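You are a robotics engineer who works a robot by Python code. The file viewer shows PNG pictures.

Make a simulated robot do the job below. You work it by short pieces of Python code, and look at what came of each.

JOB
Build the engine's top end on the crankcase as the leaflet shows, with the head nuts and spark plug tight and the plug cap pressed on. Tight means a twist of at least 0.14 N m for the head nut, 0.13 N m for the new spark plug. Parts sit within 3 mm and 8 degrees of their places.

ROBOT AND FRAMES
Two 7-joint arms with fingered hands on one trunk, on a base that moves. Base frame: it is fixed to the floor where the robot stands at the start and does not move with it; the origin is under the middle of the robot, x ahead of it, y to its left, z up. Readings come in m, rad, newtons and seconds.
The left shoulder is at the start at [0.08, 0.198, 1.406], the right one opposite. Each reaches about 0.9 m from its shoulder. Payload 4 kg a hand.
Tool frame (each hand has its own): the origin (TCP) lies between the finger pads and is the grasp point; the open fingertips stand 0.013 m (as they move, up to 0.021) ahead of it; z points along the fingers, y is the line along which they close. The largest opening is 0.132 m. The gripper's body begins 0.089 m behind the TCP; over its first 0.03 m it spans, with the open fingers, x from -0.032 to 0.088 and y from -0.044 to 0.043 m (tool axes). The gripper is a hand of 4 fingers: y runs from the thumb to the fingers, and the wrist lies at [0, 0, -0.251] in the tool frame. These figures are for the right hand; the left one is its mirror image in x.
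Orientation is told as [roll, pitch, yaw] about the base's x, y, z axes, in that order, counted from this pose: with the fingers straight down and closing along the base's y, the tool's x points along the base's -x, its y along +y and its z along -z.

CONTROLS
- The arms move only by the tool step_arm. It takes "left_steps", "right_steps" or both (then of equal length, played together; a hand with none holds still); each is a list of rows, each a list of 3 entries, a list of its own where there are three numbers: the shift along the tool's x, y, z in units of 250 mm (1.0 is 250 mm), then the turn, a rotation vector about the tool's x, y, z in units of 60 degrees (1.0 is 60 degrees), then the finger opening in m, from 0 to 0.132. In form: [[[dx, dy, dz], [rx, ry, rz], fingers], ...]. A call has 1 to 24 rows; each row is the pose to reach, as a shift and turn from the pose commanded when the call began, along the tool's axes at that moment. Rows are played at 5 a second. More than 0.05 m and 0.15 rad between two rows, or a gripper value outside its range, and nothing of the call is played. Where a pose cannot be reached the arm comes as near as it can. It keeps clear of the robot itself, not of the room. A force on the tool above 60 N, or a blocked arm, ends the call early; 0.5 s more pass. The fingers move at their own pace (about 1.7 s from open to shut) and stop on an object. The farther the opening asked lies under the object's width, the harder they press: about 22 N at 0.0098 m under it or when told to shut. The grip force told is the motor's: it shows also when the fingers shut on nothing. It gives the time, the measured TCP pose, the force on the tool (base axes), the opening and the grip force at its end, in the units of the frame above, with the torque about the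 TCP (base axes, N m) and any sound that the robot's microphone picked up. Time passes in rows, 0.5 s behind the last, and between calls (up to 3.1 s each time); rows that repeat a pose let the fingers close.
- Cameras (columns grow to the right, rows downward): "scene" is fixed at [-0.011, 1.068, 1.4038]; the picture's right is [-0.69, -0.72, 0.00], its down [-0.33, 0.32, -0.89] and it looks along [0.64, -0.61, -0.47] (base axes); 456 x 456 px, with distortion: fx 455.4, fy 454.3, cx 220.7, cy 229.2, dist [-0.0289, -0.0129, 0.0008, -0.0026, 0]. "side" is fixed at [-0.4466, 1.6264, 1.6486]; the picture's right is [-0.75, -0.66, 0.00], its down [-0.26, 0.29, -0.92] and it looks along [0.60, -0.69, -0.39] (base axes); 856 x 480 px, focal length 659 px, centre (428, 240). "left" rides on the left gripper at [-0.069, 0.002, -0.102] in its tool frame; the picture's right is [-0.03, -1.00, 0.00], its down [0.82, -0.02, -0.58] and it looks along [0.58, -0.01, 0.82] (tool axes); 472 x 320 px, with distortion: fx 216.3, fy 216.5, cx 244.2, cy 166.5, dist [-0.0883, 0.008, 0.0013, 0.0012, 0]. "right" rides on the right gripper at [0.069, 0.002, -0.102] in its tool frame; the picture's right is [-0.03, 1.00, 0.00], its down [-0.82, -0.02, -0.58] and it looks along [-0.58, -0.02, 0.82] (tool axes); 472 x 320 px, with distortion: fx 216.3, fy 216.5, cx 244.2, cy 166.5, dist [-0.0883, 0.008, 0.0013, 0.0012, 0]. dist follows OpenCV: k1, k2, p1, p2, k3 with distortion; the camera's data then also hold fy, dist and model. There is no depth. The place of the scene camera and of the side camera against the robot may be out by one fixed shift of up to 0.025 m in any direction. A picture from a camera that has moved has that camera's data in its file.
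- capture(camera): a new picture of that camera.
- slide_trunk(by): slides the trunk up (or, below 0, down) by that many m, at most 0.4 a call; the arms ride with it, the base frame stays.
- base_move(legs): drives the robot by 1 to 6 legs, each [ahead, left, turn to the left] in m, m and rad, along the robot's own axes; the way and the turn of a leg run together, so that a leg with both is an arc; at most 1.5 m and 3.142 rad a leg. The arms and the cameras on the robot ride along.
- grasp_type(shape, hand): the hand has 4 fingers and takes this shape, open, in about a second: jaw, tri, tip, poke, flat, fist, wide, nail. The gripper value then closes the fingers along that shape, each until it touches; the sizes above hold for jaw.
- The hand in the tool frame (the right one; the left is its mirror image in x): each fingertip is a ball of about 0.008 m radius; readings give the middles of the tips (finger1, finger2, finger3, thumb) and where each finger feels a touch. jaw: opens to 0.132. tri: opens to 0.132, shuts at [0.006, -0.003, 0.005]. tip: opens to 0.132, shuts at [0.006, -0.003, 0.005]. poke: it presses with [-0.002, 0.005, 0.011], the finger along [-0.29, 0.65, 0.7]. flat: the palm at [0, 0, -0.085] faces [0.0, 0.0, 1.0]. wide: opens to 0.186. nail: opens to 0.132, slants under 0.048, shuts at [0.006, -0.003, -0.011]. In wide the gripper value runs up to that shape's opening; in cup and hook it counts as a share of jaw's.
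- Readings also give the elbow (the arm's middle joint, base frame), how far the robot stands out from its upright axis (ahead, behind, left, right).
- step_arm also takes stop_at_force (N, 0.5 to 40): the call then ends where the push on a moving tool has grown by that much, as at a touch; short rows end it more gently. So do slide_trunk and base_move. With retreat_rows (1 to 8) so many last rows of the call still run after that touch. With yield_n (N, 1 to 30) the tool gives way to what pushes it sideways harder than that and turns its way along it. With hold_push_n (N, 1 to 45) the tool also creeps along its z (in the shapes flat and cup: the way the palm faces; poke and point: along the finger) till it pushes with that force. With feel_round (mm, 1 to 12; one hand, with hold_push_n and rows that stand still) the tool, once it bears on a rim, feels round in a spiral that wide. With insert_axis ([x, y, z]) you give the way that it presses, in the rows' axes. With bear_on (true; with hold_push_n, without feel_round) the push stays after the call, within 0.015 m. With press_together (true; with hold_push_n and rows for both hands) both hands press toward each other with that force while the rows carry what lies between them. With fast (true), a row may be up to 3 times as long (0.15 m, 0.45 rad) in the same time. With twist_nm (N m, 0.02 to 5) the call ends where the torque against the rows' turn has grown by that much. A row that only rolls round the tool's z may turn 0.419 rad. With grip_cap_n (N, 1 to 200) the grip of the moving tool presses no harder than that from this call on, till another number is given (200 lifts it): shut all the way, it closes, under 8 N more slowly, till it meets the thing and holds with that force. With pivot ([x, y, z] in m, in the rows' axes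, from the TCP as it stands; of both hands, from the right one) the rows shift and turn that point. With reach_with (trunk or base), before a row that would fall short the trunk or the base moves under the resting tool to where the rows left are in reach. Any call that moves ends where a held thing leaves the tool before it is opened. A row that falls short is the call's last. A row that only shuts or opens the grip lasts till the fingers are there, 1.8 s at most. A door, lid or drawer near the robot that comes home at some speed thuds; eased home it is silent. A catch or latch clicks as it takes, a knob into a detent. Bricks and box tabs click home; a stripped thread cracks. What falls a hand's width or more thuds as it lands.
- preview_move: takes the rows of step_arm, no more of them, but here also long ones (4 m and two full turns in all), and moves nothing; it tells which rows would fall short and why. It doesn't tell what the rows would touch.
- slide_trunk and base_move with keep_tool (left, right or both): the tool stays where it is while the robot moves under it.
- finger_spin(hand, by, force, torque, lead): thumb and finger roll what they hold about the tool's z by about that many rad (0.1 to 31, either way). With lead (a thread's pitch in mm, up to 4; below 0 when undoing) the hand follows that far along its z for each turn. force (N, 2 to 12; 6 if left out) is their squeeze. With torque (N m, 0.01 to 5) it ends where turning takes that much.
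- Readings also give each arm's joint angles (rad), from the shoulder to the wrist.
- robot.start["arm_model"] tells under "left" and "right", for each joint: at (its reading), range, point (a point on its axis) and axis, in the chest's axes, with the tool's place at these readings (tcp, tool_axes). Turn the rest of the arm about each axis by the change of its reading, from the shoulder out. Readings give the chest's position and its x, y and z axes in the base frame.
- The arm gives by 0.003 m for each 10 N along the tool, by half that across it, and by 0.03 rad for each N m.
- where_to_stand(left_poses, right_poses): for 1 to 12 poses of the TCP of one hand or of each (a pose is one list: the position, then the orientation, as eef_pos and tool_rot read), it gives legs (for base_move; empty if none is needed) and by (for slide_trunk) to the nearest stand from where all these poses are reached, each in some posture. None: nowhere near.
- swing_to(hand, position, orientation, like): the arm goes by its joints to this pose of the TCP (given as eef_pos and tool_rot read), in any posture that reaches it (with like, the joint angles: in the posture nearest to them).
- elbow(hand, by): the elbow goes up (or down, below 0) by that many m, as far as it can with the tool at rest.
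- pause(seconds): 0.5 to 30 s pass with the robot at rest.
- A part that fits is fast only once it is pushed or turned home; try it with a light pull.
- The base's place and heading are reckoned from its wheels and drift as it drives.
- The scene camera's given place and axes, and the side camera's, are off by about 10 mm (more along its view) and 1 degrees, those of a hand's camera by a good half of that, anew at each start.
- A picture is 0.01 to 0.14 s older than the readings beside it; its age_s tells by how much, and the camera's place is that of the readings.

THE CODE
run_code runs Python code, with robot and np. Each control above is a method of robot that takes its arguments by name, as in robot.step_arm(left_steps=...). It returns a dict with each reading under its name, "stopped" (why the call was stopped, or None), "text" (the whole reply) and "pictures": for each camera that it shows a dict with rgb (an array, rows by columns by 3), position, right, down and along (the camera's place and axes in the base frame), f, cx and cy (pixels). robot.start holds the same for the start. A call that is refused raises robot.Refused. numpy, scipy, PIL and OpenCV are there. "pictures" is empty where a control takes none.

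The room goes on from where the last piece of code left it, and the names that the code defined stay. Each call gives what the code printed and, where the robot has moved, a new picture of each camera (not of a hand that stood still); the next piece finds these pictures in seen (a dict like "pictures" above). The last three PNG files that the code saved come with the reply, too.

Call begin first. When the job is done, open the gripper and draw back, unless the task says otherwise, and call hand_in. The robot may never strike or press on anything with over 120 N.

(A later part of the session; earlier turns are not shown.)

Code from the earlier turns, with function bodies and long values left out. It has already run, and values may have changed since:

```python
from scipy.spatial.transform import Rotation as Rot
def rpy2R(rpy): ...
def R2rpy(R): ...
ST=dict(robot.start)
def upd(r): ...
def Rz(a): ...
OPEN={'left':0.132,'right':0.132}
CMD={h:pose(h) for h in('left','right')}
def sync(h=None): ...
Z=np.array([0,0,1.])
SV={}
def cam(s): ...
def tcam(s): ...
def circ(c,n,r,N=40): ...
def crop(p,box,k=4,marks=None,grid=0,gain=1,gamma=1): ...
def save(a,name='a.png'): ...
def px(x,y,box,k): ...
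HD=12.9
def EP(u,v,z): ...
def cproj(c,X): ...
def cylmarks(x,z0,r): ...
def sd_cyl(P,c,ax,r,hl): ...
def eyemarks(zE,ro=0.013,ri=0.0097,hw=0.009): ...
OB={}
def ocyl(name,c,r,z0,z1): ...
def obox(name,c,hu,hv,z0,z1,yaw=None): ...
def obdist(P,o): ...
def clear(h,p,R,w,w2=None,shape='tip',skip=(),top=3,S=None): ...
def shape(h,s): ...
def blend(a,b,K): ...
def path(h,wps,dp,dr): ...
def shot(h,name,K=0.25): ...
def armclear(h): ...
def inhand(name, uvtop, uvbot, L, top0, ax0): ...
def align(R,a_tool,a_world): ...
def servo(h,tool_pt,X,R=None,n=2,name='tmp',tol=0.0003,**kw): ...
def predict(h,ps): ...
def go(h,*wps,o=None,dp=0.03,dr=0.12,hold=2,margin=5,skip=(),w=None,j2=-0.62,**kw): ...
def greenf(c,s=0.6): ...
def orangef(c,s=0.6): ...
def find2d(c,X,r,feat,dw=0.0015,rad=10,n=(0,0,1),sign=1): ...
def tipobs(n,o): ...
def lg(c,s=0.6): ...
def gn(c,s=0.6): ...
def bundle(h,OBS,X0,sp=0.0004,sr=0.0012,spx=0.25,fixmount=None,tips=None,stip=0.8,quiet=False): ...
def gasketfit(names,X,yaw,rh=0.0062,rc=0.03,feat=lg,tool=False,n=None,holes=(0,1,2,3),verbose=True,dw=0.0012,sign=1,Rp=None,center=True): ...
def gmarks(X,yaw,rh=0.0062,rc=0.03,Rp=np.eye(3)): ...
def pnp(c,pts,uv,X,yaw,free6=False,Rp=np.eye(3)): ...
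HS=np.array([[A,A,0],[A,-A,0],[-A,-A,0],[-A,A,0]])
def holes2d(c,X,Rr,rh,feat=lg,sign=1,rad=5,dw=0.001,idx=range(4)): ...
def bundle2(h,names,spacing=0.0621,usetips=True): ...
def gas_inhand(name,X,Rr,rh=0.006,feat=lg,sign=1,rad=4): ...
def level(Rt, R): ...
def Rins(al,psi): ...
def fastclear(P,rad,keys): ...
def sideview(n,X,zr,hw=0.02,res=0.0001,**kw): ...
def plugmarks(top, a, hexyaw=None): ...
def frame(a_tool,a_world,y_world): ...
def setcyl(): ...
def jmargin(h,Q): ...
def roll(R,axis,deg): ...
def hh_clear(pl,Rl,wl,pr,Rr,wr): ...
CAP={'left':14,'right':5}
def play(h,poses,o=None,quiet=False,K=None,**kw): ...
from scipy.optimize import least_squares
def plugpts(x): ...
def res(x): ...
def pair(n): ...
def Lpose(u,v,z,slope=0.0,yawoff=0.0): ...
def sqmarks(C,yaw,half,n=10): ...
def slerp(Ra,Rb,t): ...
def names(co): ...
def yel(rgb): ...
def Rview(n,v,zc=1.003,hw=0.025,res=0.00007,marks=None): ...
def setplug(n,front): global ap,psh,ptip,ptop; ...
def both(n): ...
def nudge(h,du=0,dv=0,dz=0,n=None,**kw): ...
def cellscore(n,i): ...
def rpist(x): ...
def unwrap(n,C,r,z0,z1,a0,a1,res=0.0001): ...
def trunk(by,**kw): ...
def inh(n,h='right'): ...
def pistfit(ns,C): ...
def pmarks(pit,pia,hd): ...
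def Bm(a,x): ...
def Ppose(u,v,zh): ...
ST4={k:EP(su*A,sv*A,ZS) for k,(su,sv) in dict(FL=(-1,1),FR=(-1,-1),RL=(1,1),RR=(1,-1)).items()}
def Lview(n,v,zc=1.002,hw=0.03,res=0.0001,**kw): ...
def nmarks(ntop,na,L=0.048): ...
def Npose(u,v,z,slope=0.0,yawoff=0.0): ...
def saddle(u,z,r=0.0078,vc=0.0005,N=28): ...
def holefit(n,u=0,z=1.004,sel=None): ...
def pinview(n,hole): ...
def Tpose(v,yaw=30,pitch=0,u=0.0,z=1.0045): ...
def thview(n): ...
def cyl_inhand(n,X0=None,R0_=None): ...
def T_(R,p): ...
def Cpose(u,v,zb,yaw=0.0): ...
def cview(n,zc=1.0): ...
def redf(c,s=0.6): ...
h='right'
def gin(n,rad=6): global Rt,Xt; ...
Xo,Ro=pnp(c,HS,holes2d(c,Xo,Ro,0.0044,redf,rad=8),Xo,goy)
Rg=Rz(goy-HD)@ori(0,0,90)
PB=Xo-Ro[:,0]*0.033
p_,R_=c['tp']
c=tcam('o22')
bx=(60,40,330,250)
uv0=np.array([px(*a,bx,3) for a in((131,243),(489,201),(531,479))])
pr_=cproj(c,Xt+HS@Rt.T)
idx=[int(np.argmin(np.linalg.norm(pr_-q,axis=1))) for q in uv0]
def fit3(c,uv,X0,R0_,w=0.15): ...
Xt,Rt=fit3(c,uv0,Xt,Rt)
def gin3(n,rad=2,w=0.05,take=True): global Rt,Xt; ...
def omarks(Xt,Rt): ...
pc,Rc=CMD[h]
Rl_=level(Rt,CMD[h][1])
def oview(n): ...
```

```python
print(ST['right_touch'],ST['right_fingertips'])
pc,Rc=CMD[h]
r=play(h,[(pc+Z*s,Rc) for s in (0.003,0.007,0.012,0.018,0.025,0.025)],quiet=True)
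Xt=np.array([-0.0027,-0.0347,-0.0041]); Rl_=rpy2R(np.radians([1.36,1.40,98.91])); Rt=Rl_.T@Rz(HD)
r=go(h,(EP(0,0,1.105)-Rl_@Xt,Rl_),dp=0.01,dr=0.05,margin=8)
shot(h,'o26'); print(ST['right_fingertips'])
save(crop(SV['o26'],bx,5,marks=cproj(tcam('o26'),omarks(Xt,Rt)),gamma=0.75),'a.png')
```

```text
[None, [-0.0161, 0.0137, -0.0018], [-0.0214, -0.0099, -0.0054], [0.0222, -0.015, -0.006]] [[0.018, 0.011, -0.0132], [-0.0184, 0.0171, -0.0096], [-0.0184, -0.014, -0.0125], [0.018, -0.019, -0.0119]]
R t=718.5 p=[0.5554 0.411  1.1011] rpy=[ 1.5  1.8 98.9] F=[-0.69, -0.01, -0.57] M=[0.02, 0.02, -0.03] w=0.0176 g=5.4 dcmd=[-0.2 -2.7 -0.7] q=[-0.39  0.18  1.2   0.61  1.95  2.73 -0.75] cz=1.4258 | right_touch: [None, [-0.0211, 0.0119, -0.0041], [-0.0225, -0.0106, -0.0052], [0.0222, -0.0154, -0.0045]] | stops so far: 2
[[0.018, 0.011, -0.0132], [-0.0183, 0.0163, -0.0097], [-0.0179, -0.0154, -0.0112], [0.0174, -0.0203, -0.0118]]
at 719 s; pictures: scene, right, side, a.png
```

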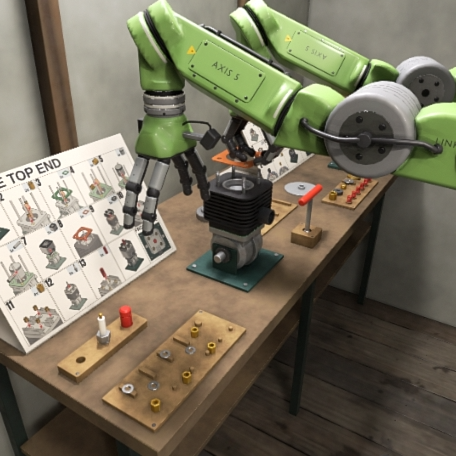

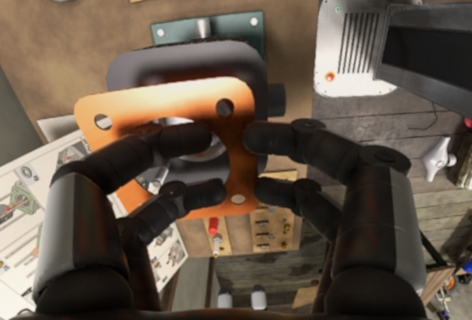

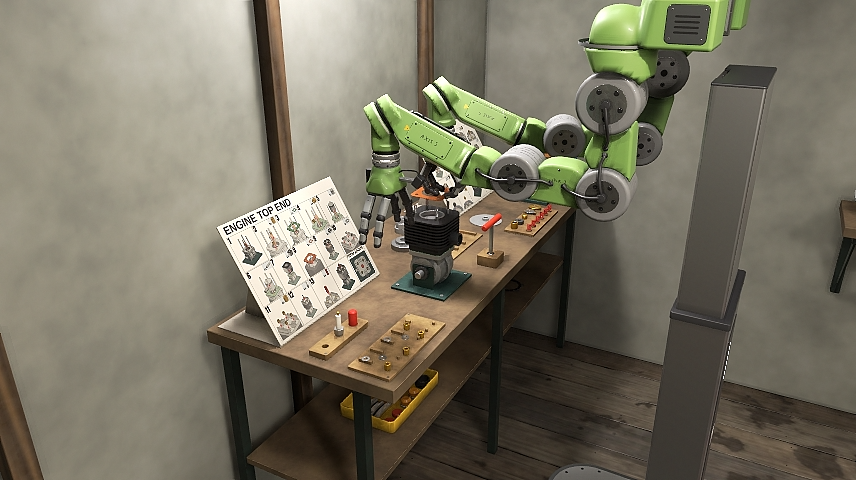

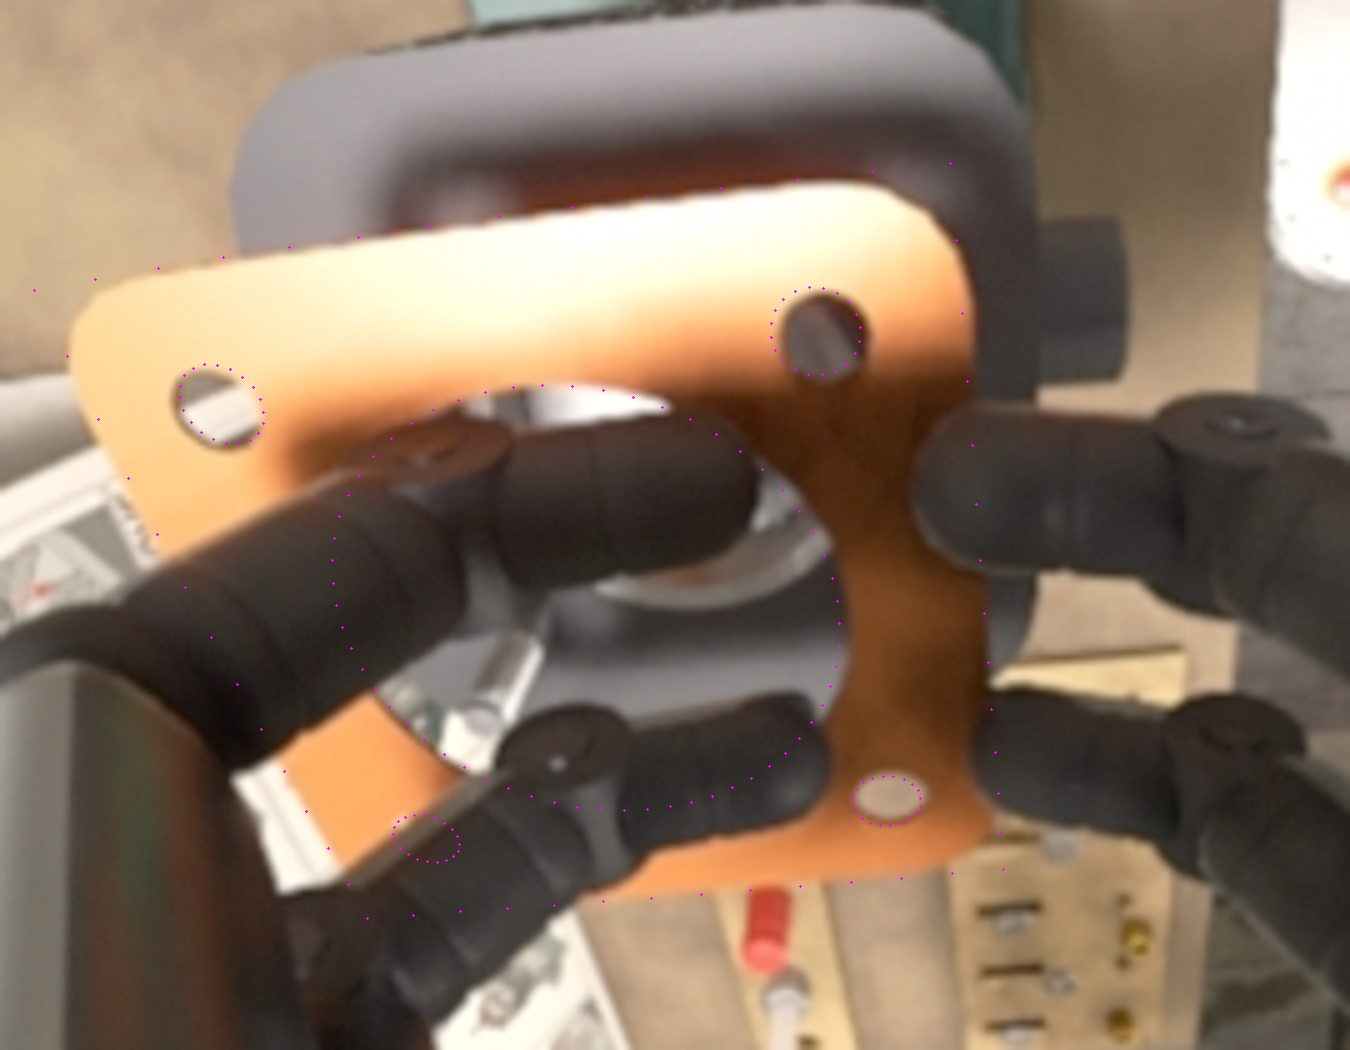

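```python
print(HS, Xt, R2rpy(Rl_), OPEN, CAP)
print(ST.keys())
```

```text
[[ 0.0311  0.0311  0.    ]
 [ 0.0311 -0.0311  0.    ]
 [-0.0311 -0.0311  0.    ]
 [-0.0311  0.0311  0.    ]] [-0.0027 -0.0347 -0.0041] [0.0237 0.0244 1.7263] {'left': 0.132, 'right': 0.008} {'left': 200, 'right': 5}
dict_keys(['stopped', 'text', 'time', 'left_eef_pos', 'left_tool_rot', 'left_force', 'left_wrist_torque', 'left_gripper_width', 'left_grip_force', 'left_shape', 'left_fingertips', 'left_joint angles', 'left_elbow', 'right_eef_pos', 'right_tool_rot', 'right_force', 'right_wrist_torque', 'right_gripper_width', 'right_grip_force', 'right_shape', 'right_fingertips', 'right_joint angles', 'right_elbow', 'trunk travel left (down, up)', 'robot x, y, heading', 'stands out', 'chest position', 'chest axes', 'pictures', 'arm_model', 'right hand out of reach, approached as far as the arm can', "right joints allow a turn about the tool's z of", "left joints allow a turn about the tool's z of", 'left_mean force', 'right_mean force', 'stops so far', 'stopped in row 3 (left hand)', 'left_touch', 'stopped in row 10 (left hand)', 'stopped in row 8 (right hand)', 'right_touch', 'stopped in row 7 (left hand)', 'stopped in row 4 (left hand)', 'stopped in row 14 (right hand)', 'stopped in row 15 (left hand)'])
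at 719 s; pictures: none, as the robot has not moved
```

```python
h='right'
print(idx,bx)
uv=np.array([px(x,y,bx,5) for x,y in [(217,409),(826,337),(891,797)]])
Xn,Rn=fit3(tcam('o26'),uv,Xt,Rt,w=0.15)
Rw=CMD[h][1]@Rn
print(Xn,np.degrees(R2rpy(Rw@np.diag([-1,1,-1]))),Rw.round(3))
Xt0,Rt0=Xt.copy(),Rt.copy()
Xt,Rt=Xn,Rn
oview('o26')
print(ST['right_touch'],ST['right_gripper_width'])
```

```text
[1, 2, 3] (60, 40, 330, 250)
d [ 0.28  0.86 -0.9  -2.12 -0.86 -0.49] res 0.32
[-0.0024 -0.0338 -0.005 ] [-2.3768 -0.7162 12.4506] [[ 0.976 -0.215 -0.021]
 [ 0.216  0.976  0.038]
 [ 0.012 -0.041  0.999]]
[None, [-0.0211, 0.0119, -0.0041], [-0.0225, -0.0106, -0.0052], [0.0222, -0.0154, -0.0045]] 0.0176
at 719 s; pictures: a.png
```

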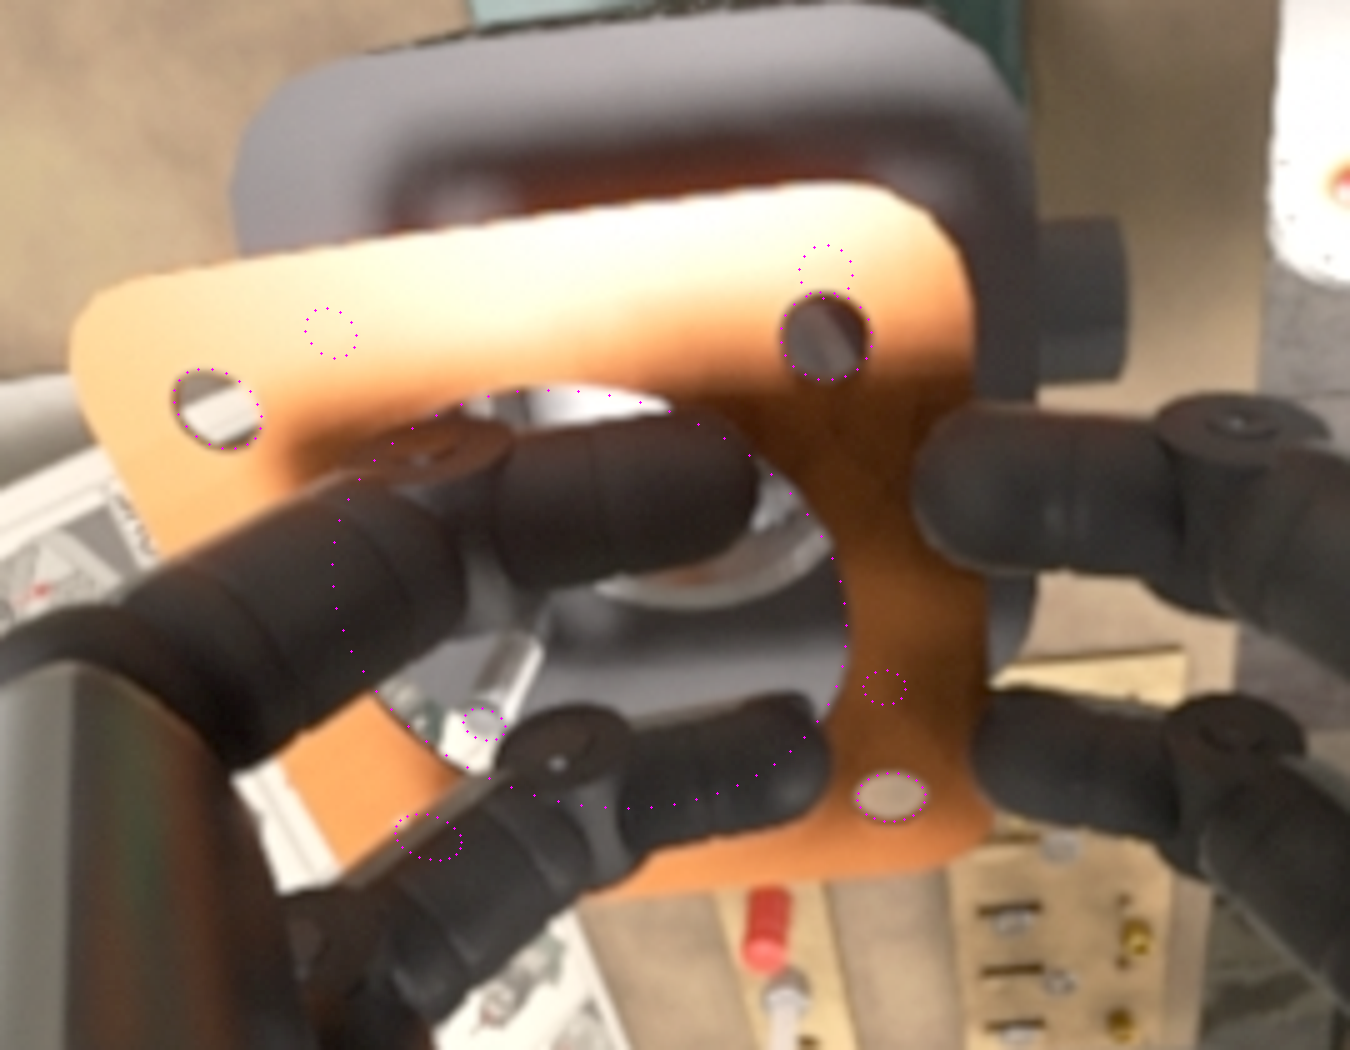

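```python
Rl_=level(Rt,CMD[h][1]); print(np.degrees(R2rpy(Rl_)))
servo(h,Xt,EP(0,0,1.084),Rl_,name='o27')
print(ST['right_touch'],ST['right_gripper_width'])
oview('o27')
```

```text
[ 2.3551 -0.6594 99.4081]
servo err est [0.1 0.  0. ] meas [ 0.2 -0.   0.1] F [-0.5, -0.3, 0.4]
[None, [-0.0203, 0.0117, -0.0036], [-0.0219, -0.0107, -0.005], [0.0219, -0.0159, -0.005]] 0.0176
at 720 s; pictures: scene, right, side, a.png
```

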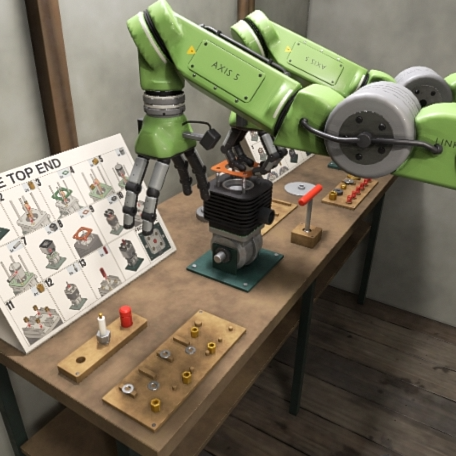

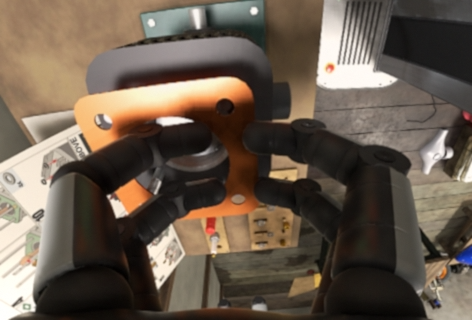

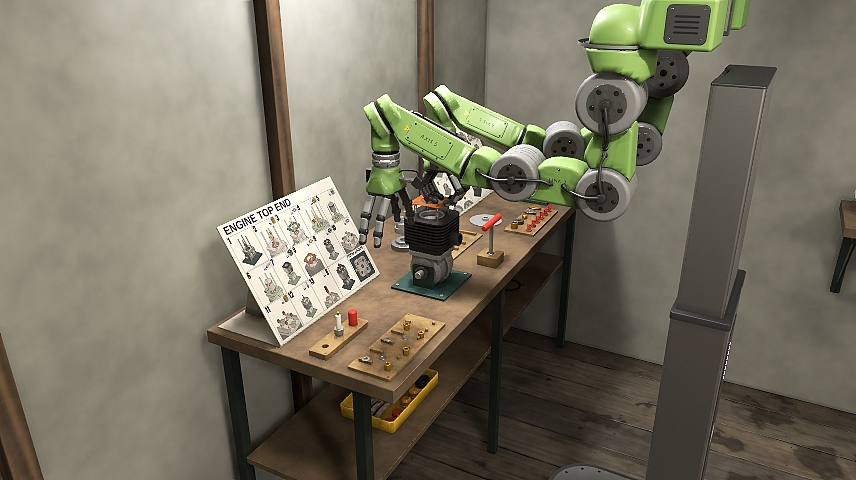

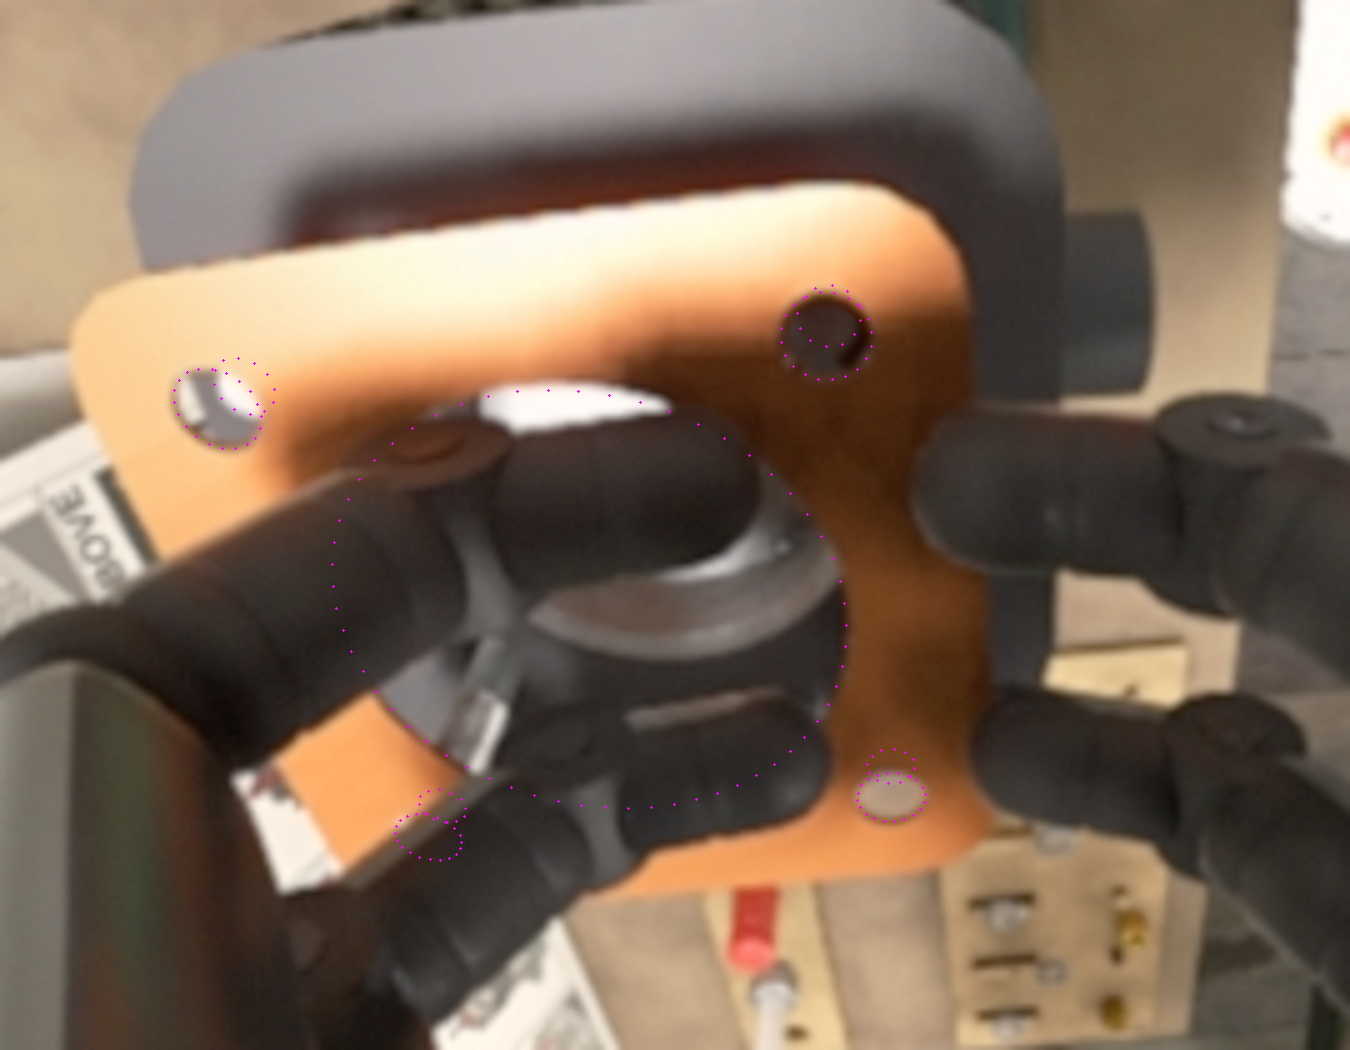

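```python
r=nudge(h,dz=-0.0045,n=4,stop_at_force=2.5); print(r['stopped'])
shot(h,'o28'); print(ST['right_touch'],ST['right_force'])
oview('o28')
```

```text
R t=721.7 p=[0.5565 0.4137 1.0767] rpy=[ 2.3 -0.9 99.4] F=[-0.26, 0.31, -1.03] M=[0.02, 0.06, 0.0] w=0.0176 g=5.3 dcmd=[ 0.1 -0.2  0.8] q=[-0.37  0.18  1.08  0.71  2.06  2.66 -0.7 ] cz=1.4258 | right_touch: [None, [-0.0207, 0.0115, -0.0044], [-0.0216, -0.0111, -0.005], [0.0219, -0.0156, -0.005]] | stops so far: 2
None
[None, [-0.0207, 0.0115, -0.0044], [-0.0216, -0.0111, -0.005], [0.0219, -0.0156, -0.005]] [0.8, -0.1, 0.1]
at 722 s; pictures: scene, right, side, a.png
```

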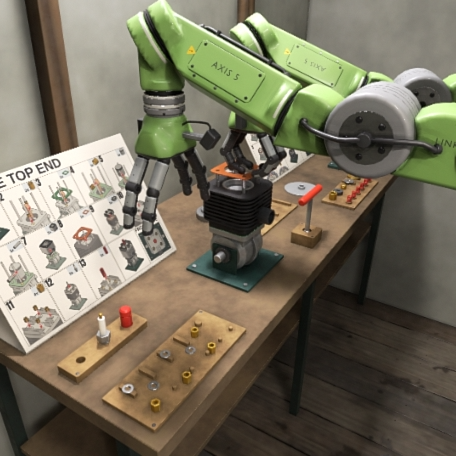

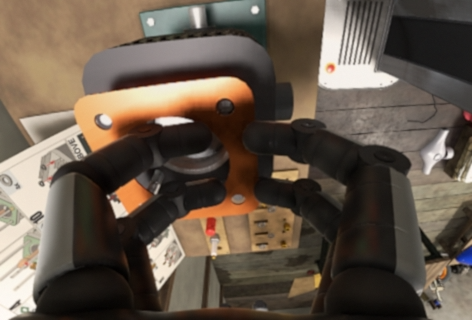

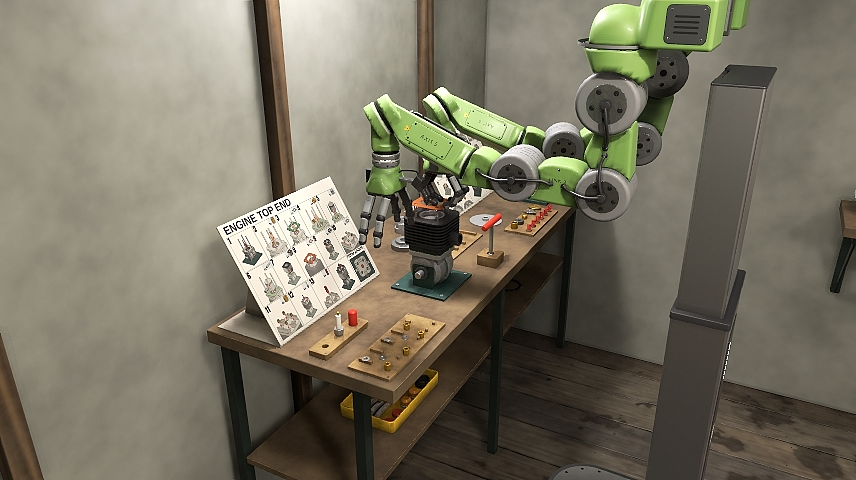

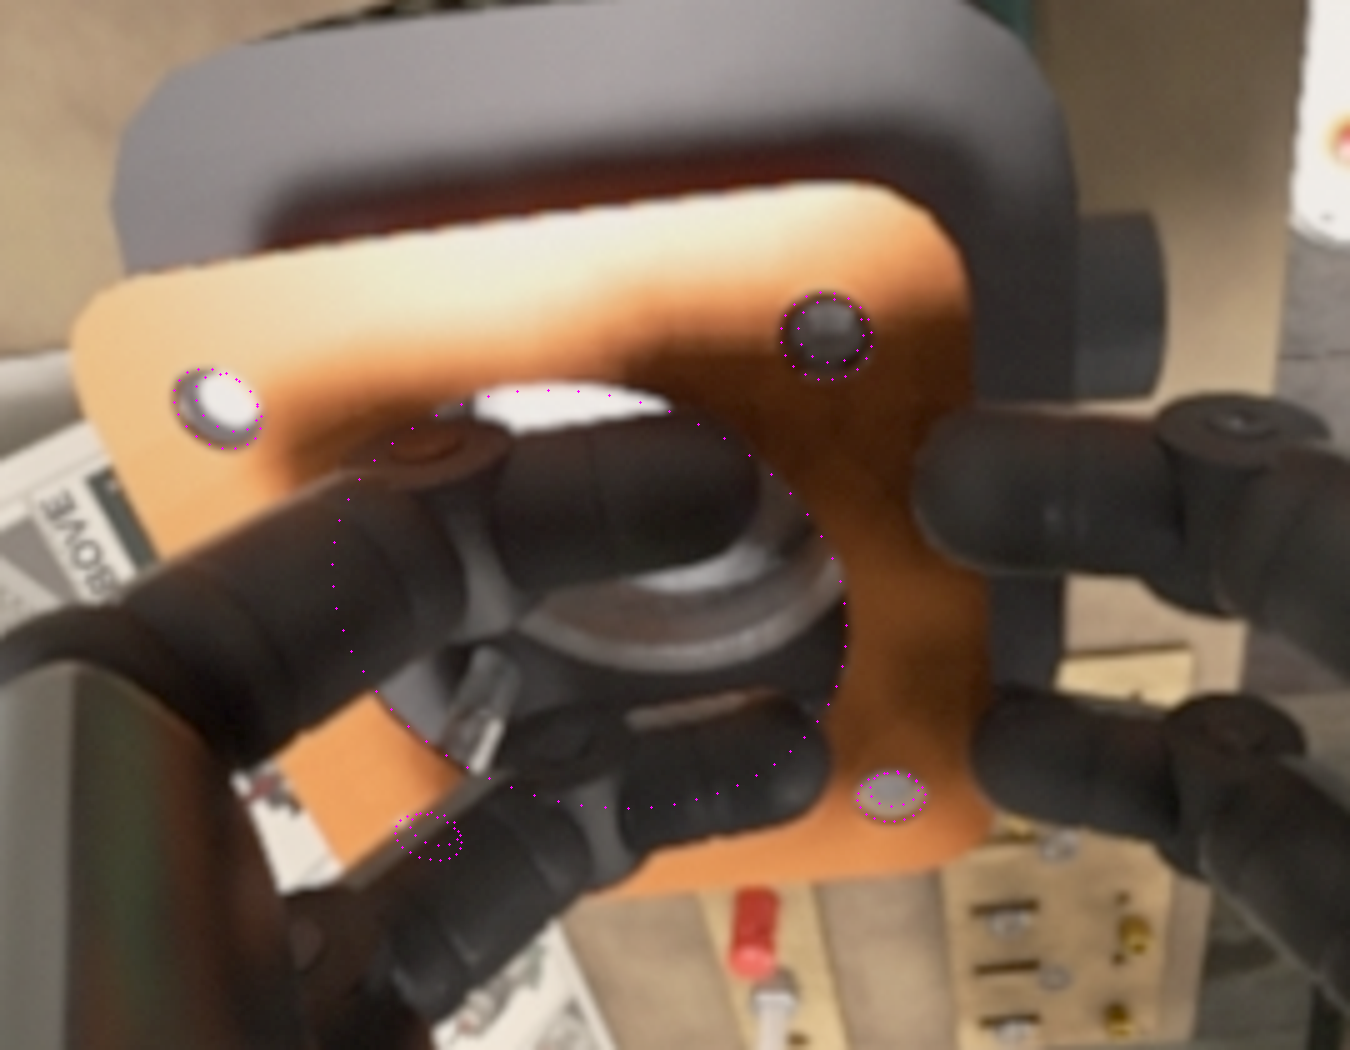

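```python
r=nudge(h,dz=-0.012,n=8,stop_at_force=3); print(r['stopped'])
shot(h,'o29'); print(ST['right_touch'],ST['right_force'])
oview('o29')
```

```text
R t=723.9 p=[0.555  0.4136 1.0651] rpy=[ 2.3 -0.9 99.4] F=[1.15, 1.46, -0.17] M=[0.02, 0.02, -0.05] w=0.0177 g=4.8 dcmd=[-1.7 -0.4  1.1] q=[-0.37  0.17  1.04  0.75  2.08  2.63 -0.68] cz=1.4258 | right_touch: [None, [-0.0209, 0.012, -0.0041], [-0.0225, -0.0112, -0.005], [0.022, -0.0169, -0.0051]] | stops so far: 2
None
[None, [-0.0209, 0.012, -0.0041], [-0.0225, -0.0112, -0.005], [0.022, -0.0169, -0.0051]] [0.4, 1.5, -0.5]
at 724 s; pictures: scene, right, side, a.png
```

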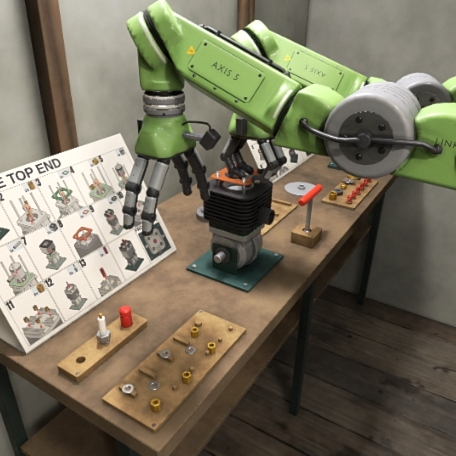

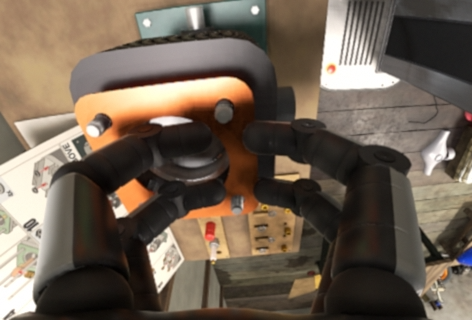

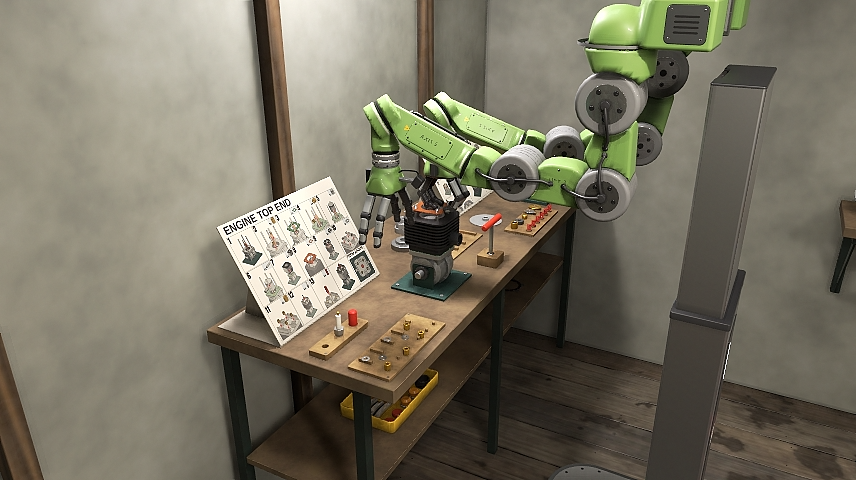

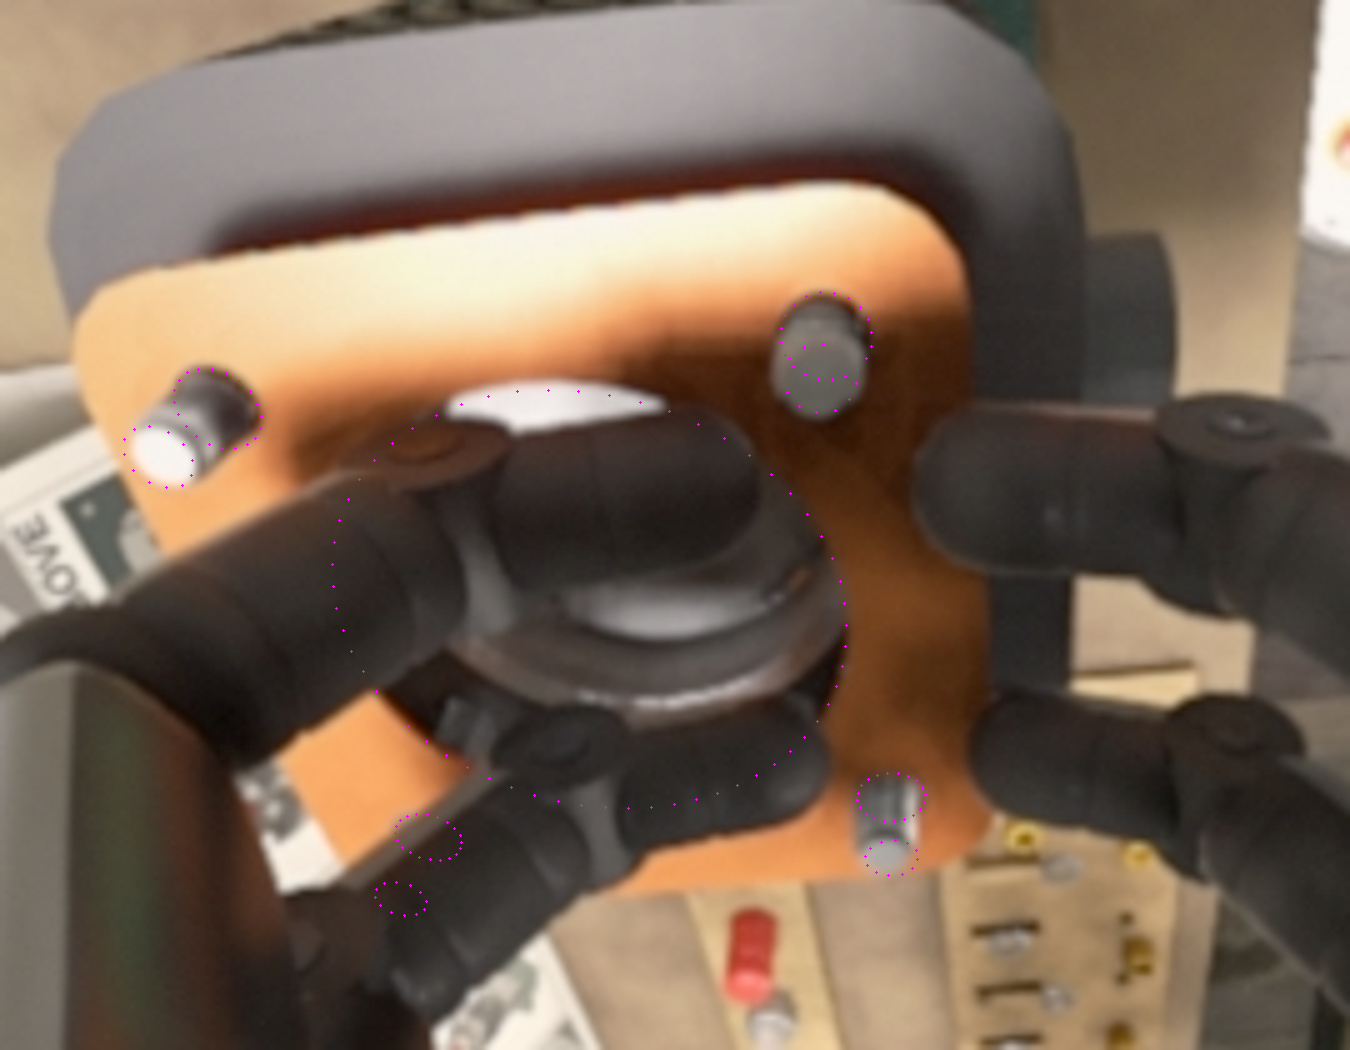

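```python
r=nudge(h,dz=-0.0165,n=11,stop_at_force=3); print(r['stopped'])
shot(h,'o30'); print(ST['right_touch'],ST['right_force'])
oview('o30')
```

```text
R t=726.7 p=[0.5566 0.4136 1.0469] rpy=[ 2.3 -0.9 99.4] F=[-0.43, 0.11, -0.37] M=[-0.03, 0.0, -0.02] w=0.0177 g=4.9 dcmd=[ 0.5 -0.6 -0.4] q=[-0.37  0.18  0.97  0.79  2.13  2.58 -0.63] cz=1.4258 | right_touch: [None, [-0.0211, 0.0118, -0.0044], [-0.0222, -0.011, -0.0053], [0.0218, -0.0172, -0.0049]] | stops so far: 2
None
[None, [-0.0211, 0.0118, -0.0044], [-0.0222, -0.011, -0.0053], [0.0218, -0.0172, -0.0049]] [-0.1, -0.7, -0.1]
at 727 s; pictures: scene, right, side, a.png
```

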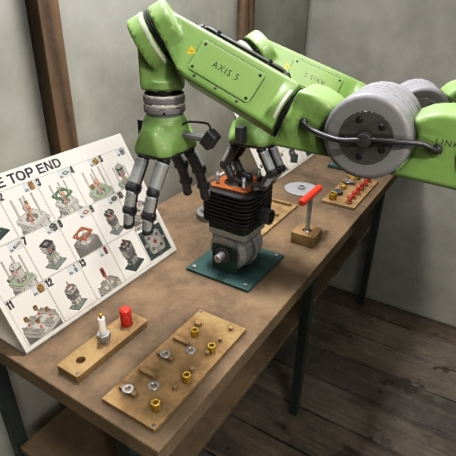

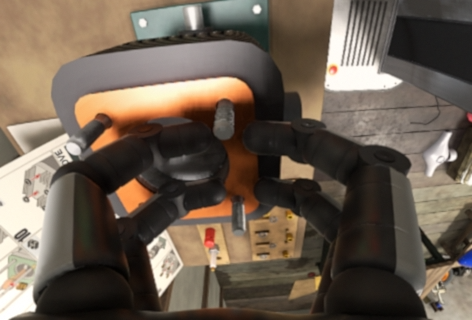

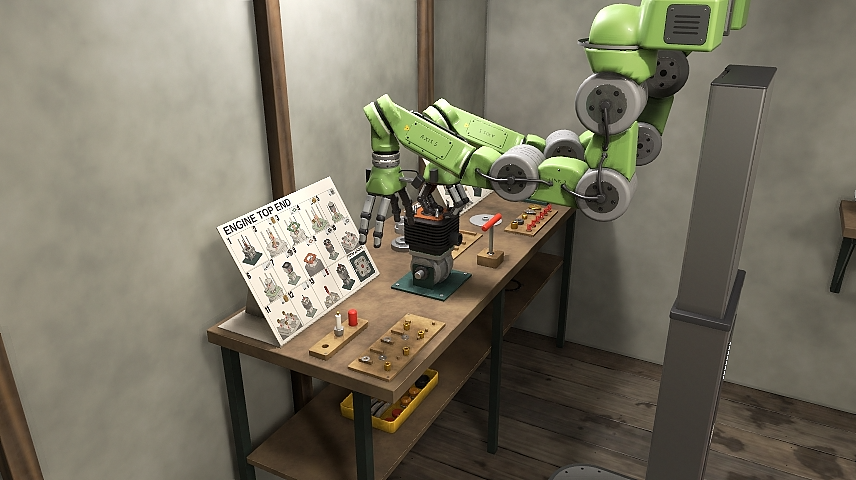

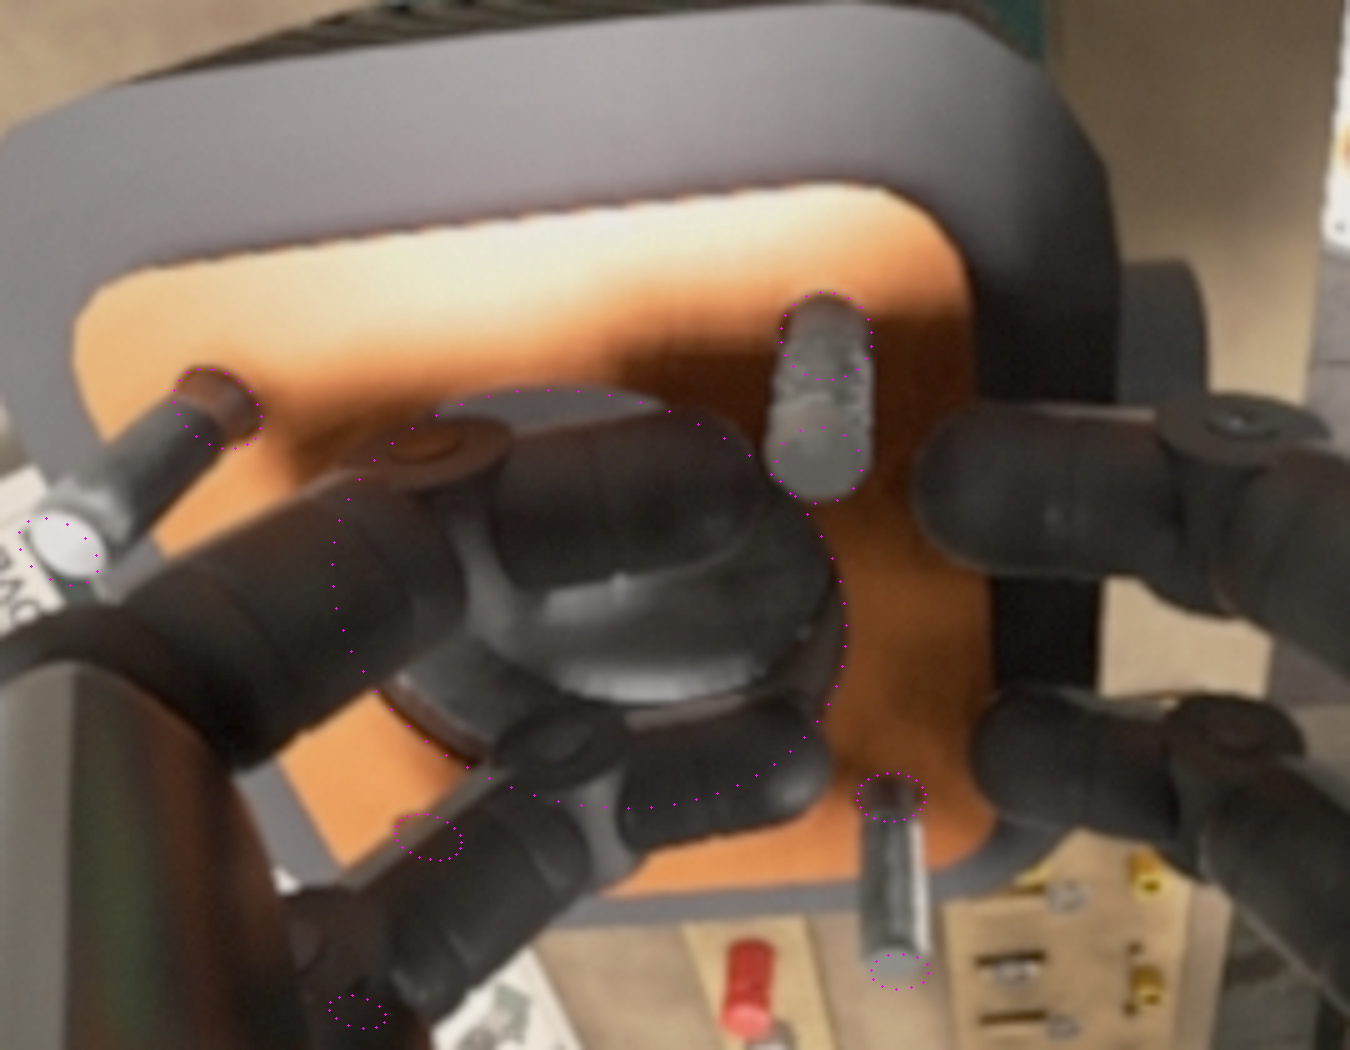

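```python
r=nudge(h,dz=-0.002,n=3,stop_at_force=2); print(r['stopped'])
if r['stopped']: sync()
r=nudge(h,dz=0.0005,n=1)
r=play(h,[CMD[h]]*4,o=0.030)
shot(h,'o31')
r=nudge(h,dz=0.045,n=9,stop_at_force=4); print(r['stopped'])
shot(h,'o32')
save(np.hstack([crop(SV['o31'],bx,3,gamma=.75),crop(SV['o32'],bx,3,gamma=.75)]),'a.png')
```

```text
R t=727.9 p=[0.5572 0.4126 1.0451] rpy=[ 2.3 -0.9 99.4] F=[0.29, -0.07, -0.43] M=[0.04, 0.01, 0.02] w=0.0177 g=5.3 dcmd=[ 0.7 -1.9  0. ] q=[-0.37  0.18  0.96  0.79  2.13  2.57 -0.63] cz=1.4258 | right_touch: [None, [-0.0212, 0.0122, -0.0043], [-0.0219, -0.0117, -0.0047], [0.0228, -0.0171, -0.0057]] | stops so far: 2
None
R t=728.6 p=[0.5571 0.4126 1.0451] rpy=[ 2.3 -0.9 99.4] F=[-0.19, 0.09, -0.42] M=[-0.01, 0.02, -0.03] w=0.0177 g=4.8 dcmd=[ 0.4 -1.3 -0.5] q=[-0.37  0.18  0.96  0.79  2.13  2.57 -0.63] cz=1.4258 | right_touch: [None, [-0.0208, 0.0122, -0.0044], [-0.0222, -0.0106, -0.0051], [0.0218, -0.0169, -0.0049]] | stops so far: 2
R t=730.2 p=[0.5571 0.4126 1.0451] rpy=[ 2.3 -0.9 99.4] F=[-0.12, 0.13, -0.35] M=[0.03, 0.0, 0.03] w=0.0298 g=0.1 dcmd=[ 0.3 -0.9 -0.3] q=[-0.37  0.18  0.96  0.79  2.13  2.57 -0.63] cz=1.4258 | right_touch: [None, None, None, [0.0235, -0.018, -0.0039]] | stops so far: 2
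R t=731.8 p=[0.5558 0.4135 1.0628] rpy=[ 2.3 -1.  99.4] F=[0.4, 0.1, -1.7] M=[0.04, 0.05, -0.01] w=0.03 g=0.0 dcmd=[ -0.8  -0.5 -27.7] q=[-0.37  0.18  1.02  0.76  2.09  2.63 -0.67] cz=1.4259 STOP: stopped in row 5 (right hand): the force on the tool changed by as much as was asked; the commanded pose now lies on the row's line, as far along as the tool got | right_touch: [None, None, None, [0.0217, -0.0174, -0.0036]] | stops so far: 2
stopped in row 5 (right hand): the force on the tool changed by as much as was asked; the commanded pose now lies on the row's line, as far along as the tool got
at 732 s; pictures: scene, right, side, a.png
```

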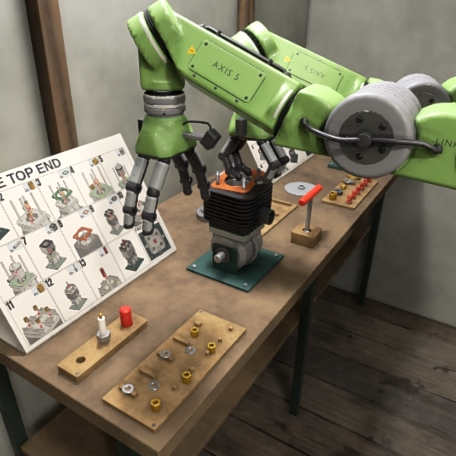

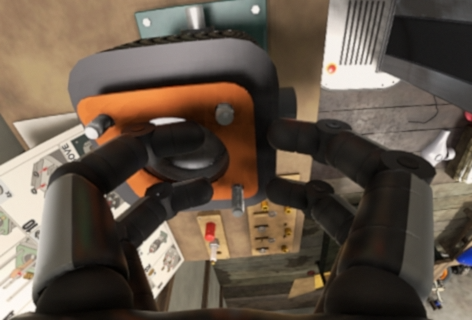

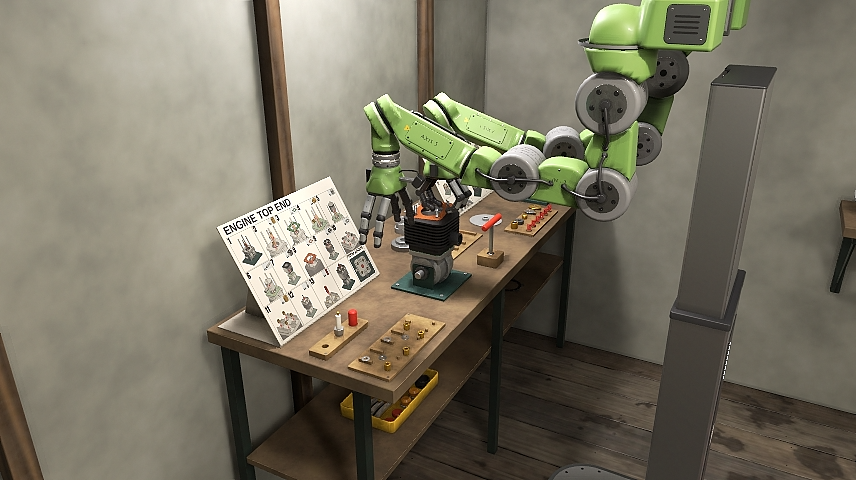

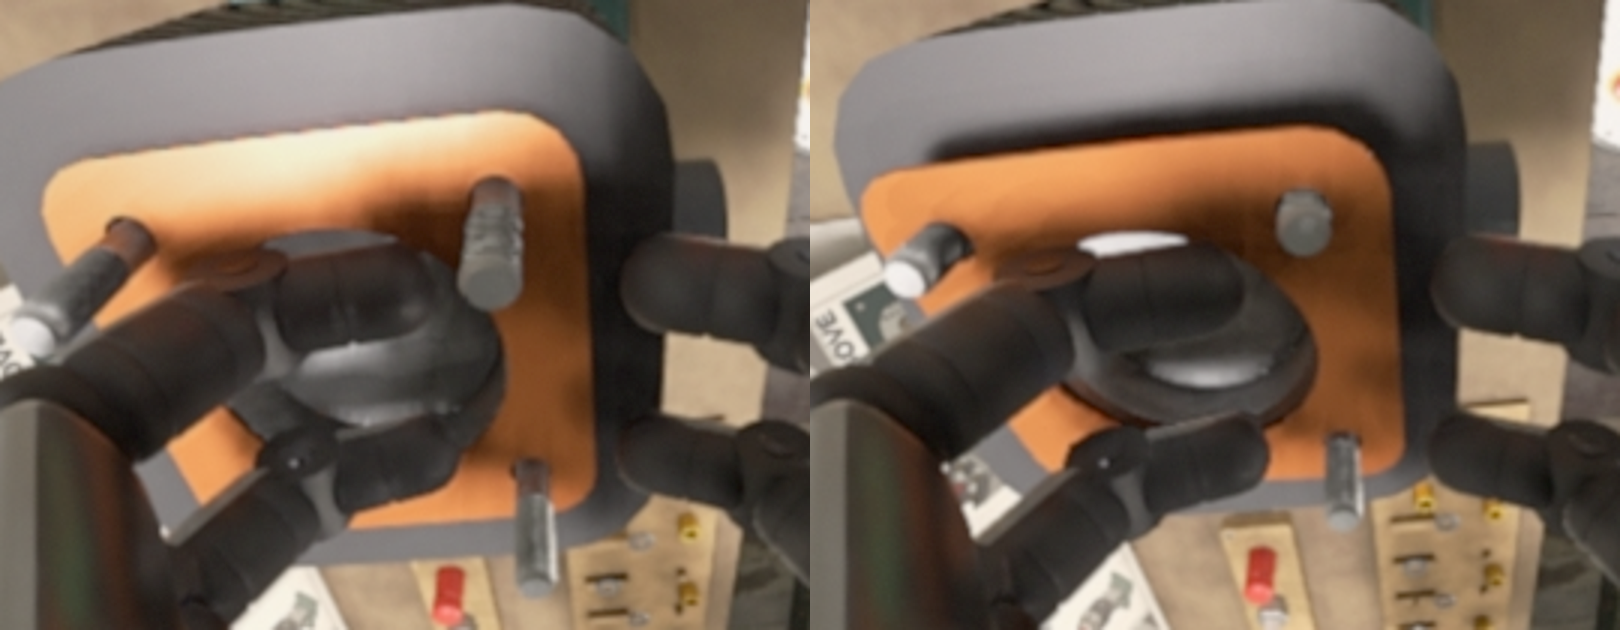

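```python
sync(); pc,Rc=CMD[h]
r=nudge(h,dz=1.0465-pc[2],n=8,stop_at_force=3); print(r['stopped'])
pc,Rc=CMD[h]
r=play(h,[(pc-Rc[:,0]*0.0022,Rc)]*3+[(pc-Rc[:,0]*0.0022,Rc)]*2,o=0.044)
shot(h,'o33')
save(np.hstack([crop(SV['o31'],bx,3,gamma=.75),crop(SV['o33'],bx,3,gamma=.75)]),'a.png')
```

```text
R t=734.0 p=[0.5567 0.4137 1.0461] rpy=[ 2.3 -0.9 99.4] F=[-0.2, -0.19, -0.1] M=[0.01, 0.0, 0.0] w=0.0301 g=0.0 dcmd=[ 0.9  0.2 -0.4] q=[-0.37  0.18  0.96  0.79  2.13  2.58 -0.63] cz=1.4258 | right_touch: [None, None, None, [0.0217, -0.0179, -0.0045]] | stops so far: 2
None
R t=735.1 p=[0.5571 0.4149 1.0451] rpy=[ 2.3 -0.9 99.4] F=[-0.09, -0.04, 0.09] M=[-0.03, 0.0, -0.01] w=0.0427 g=0.0 dcmd=[ 1.4 -0.8 -1.3] q=[-0.37  0.18  0.96  0.79  2.13  2.57 -0.63] cz=1.4258 | stops so far: 2
at 735 s; pictures: scene, right, side, a.png
```

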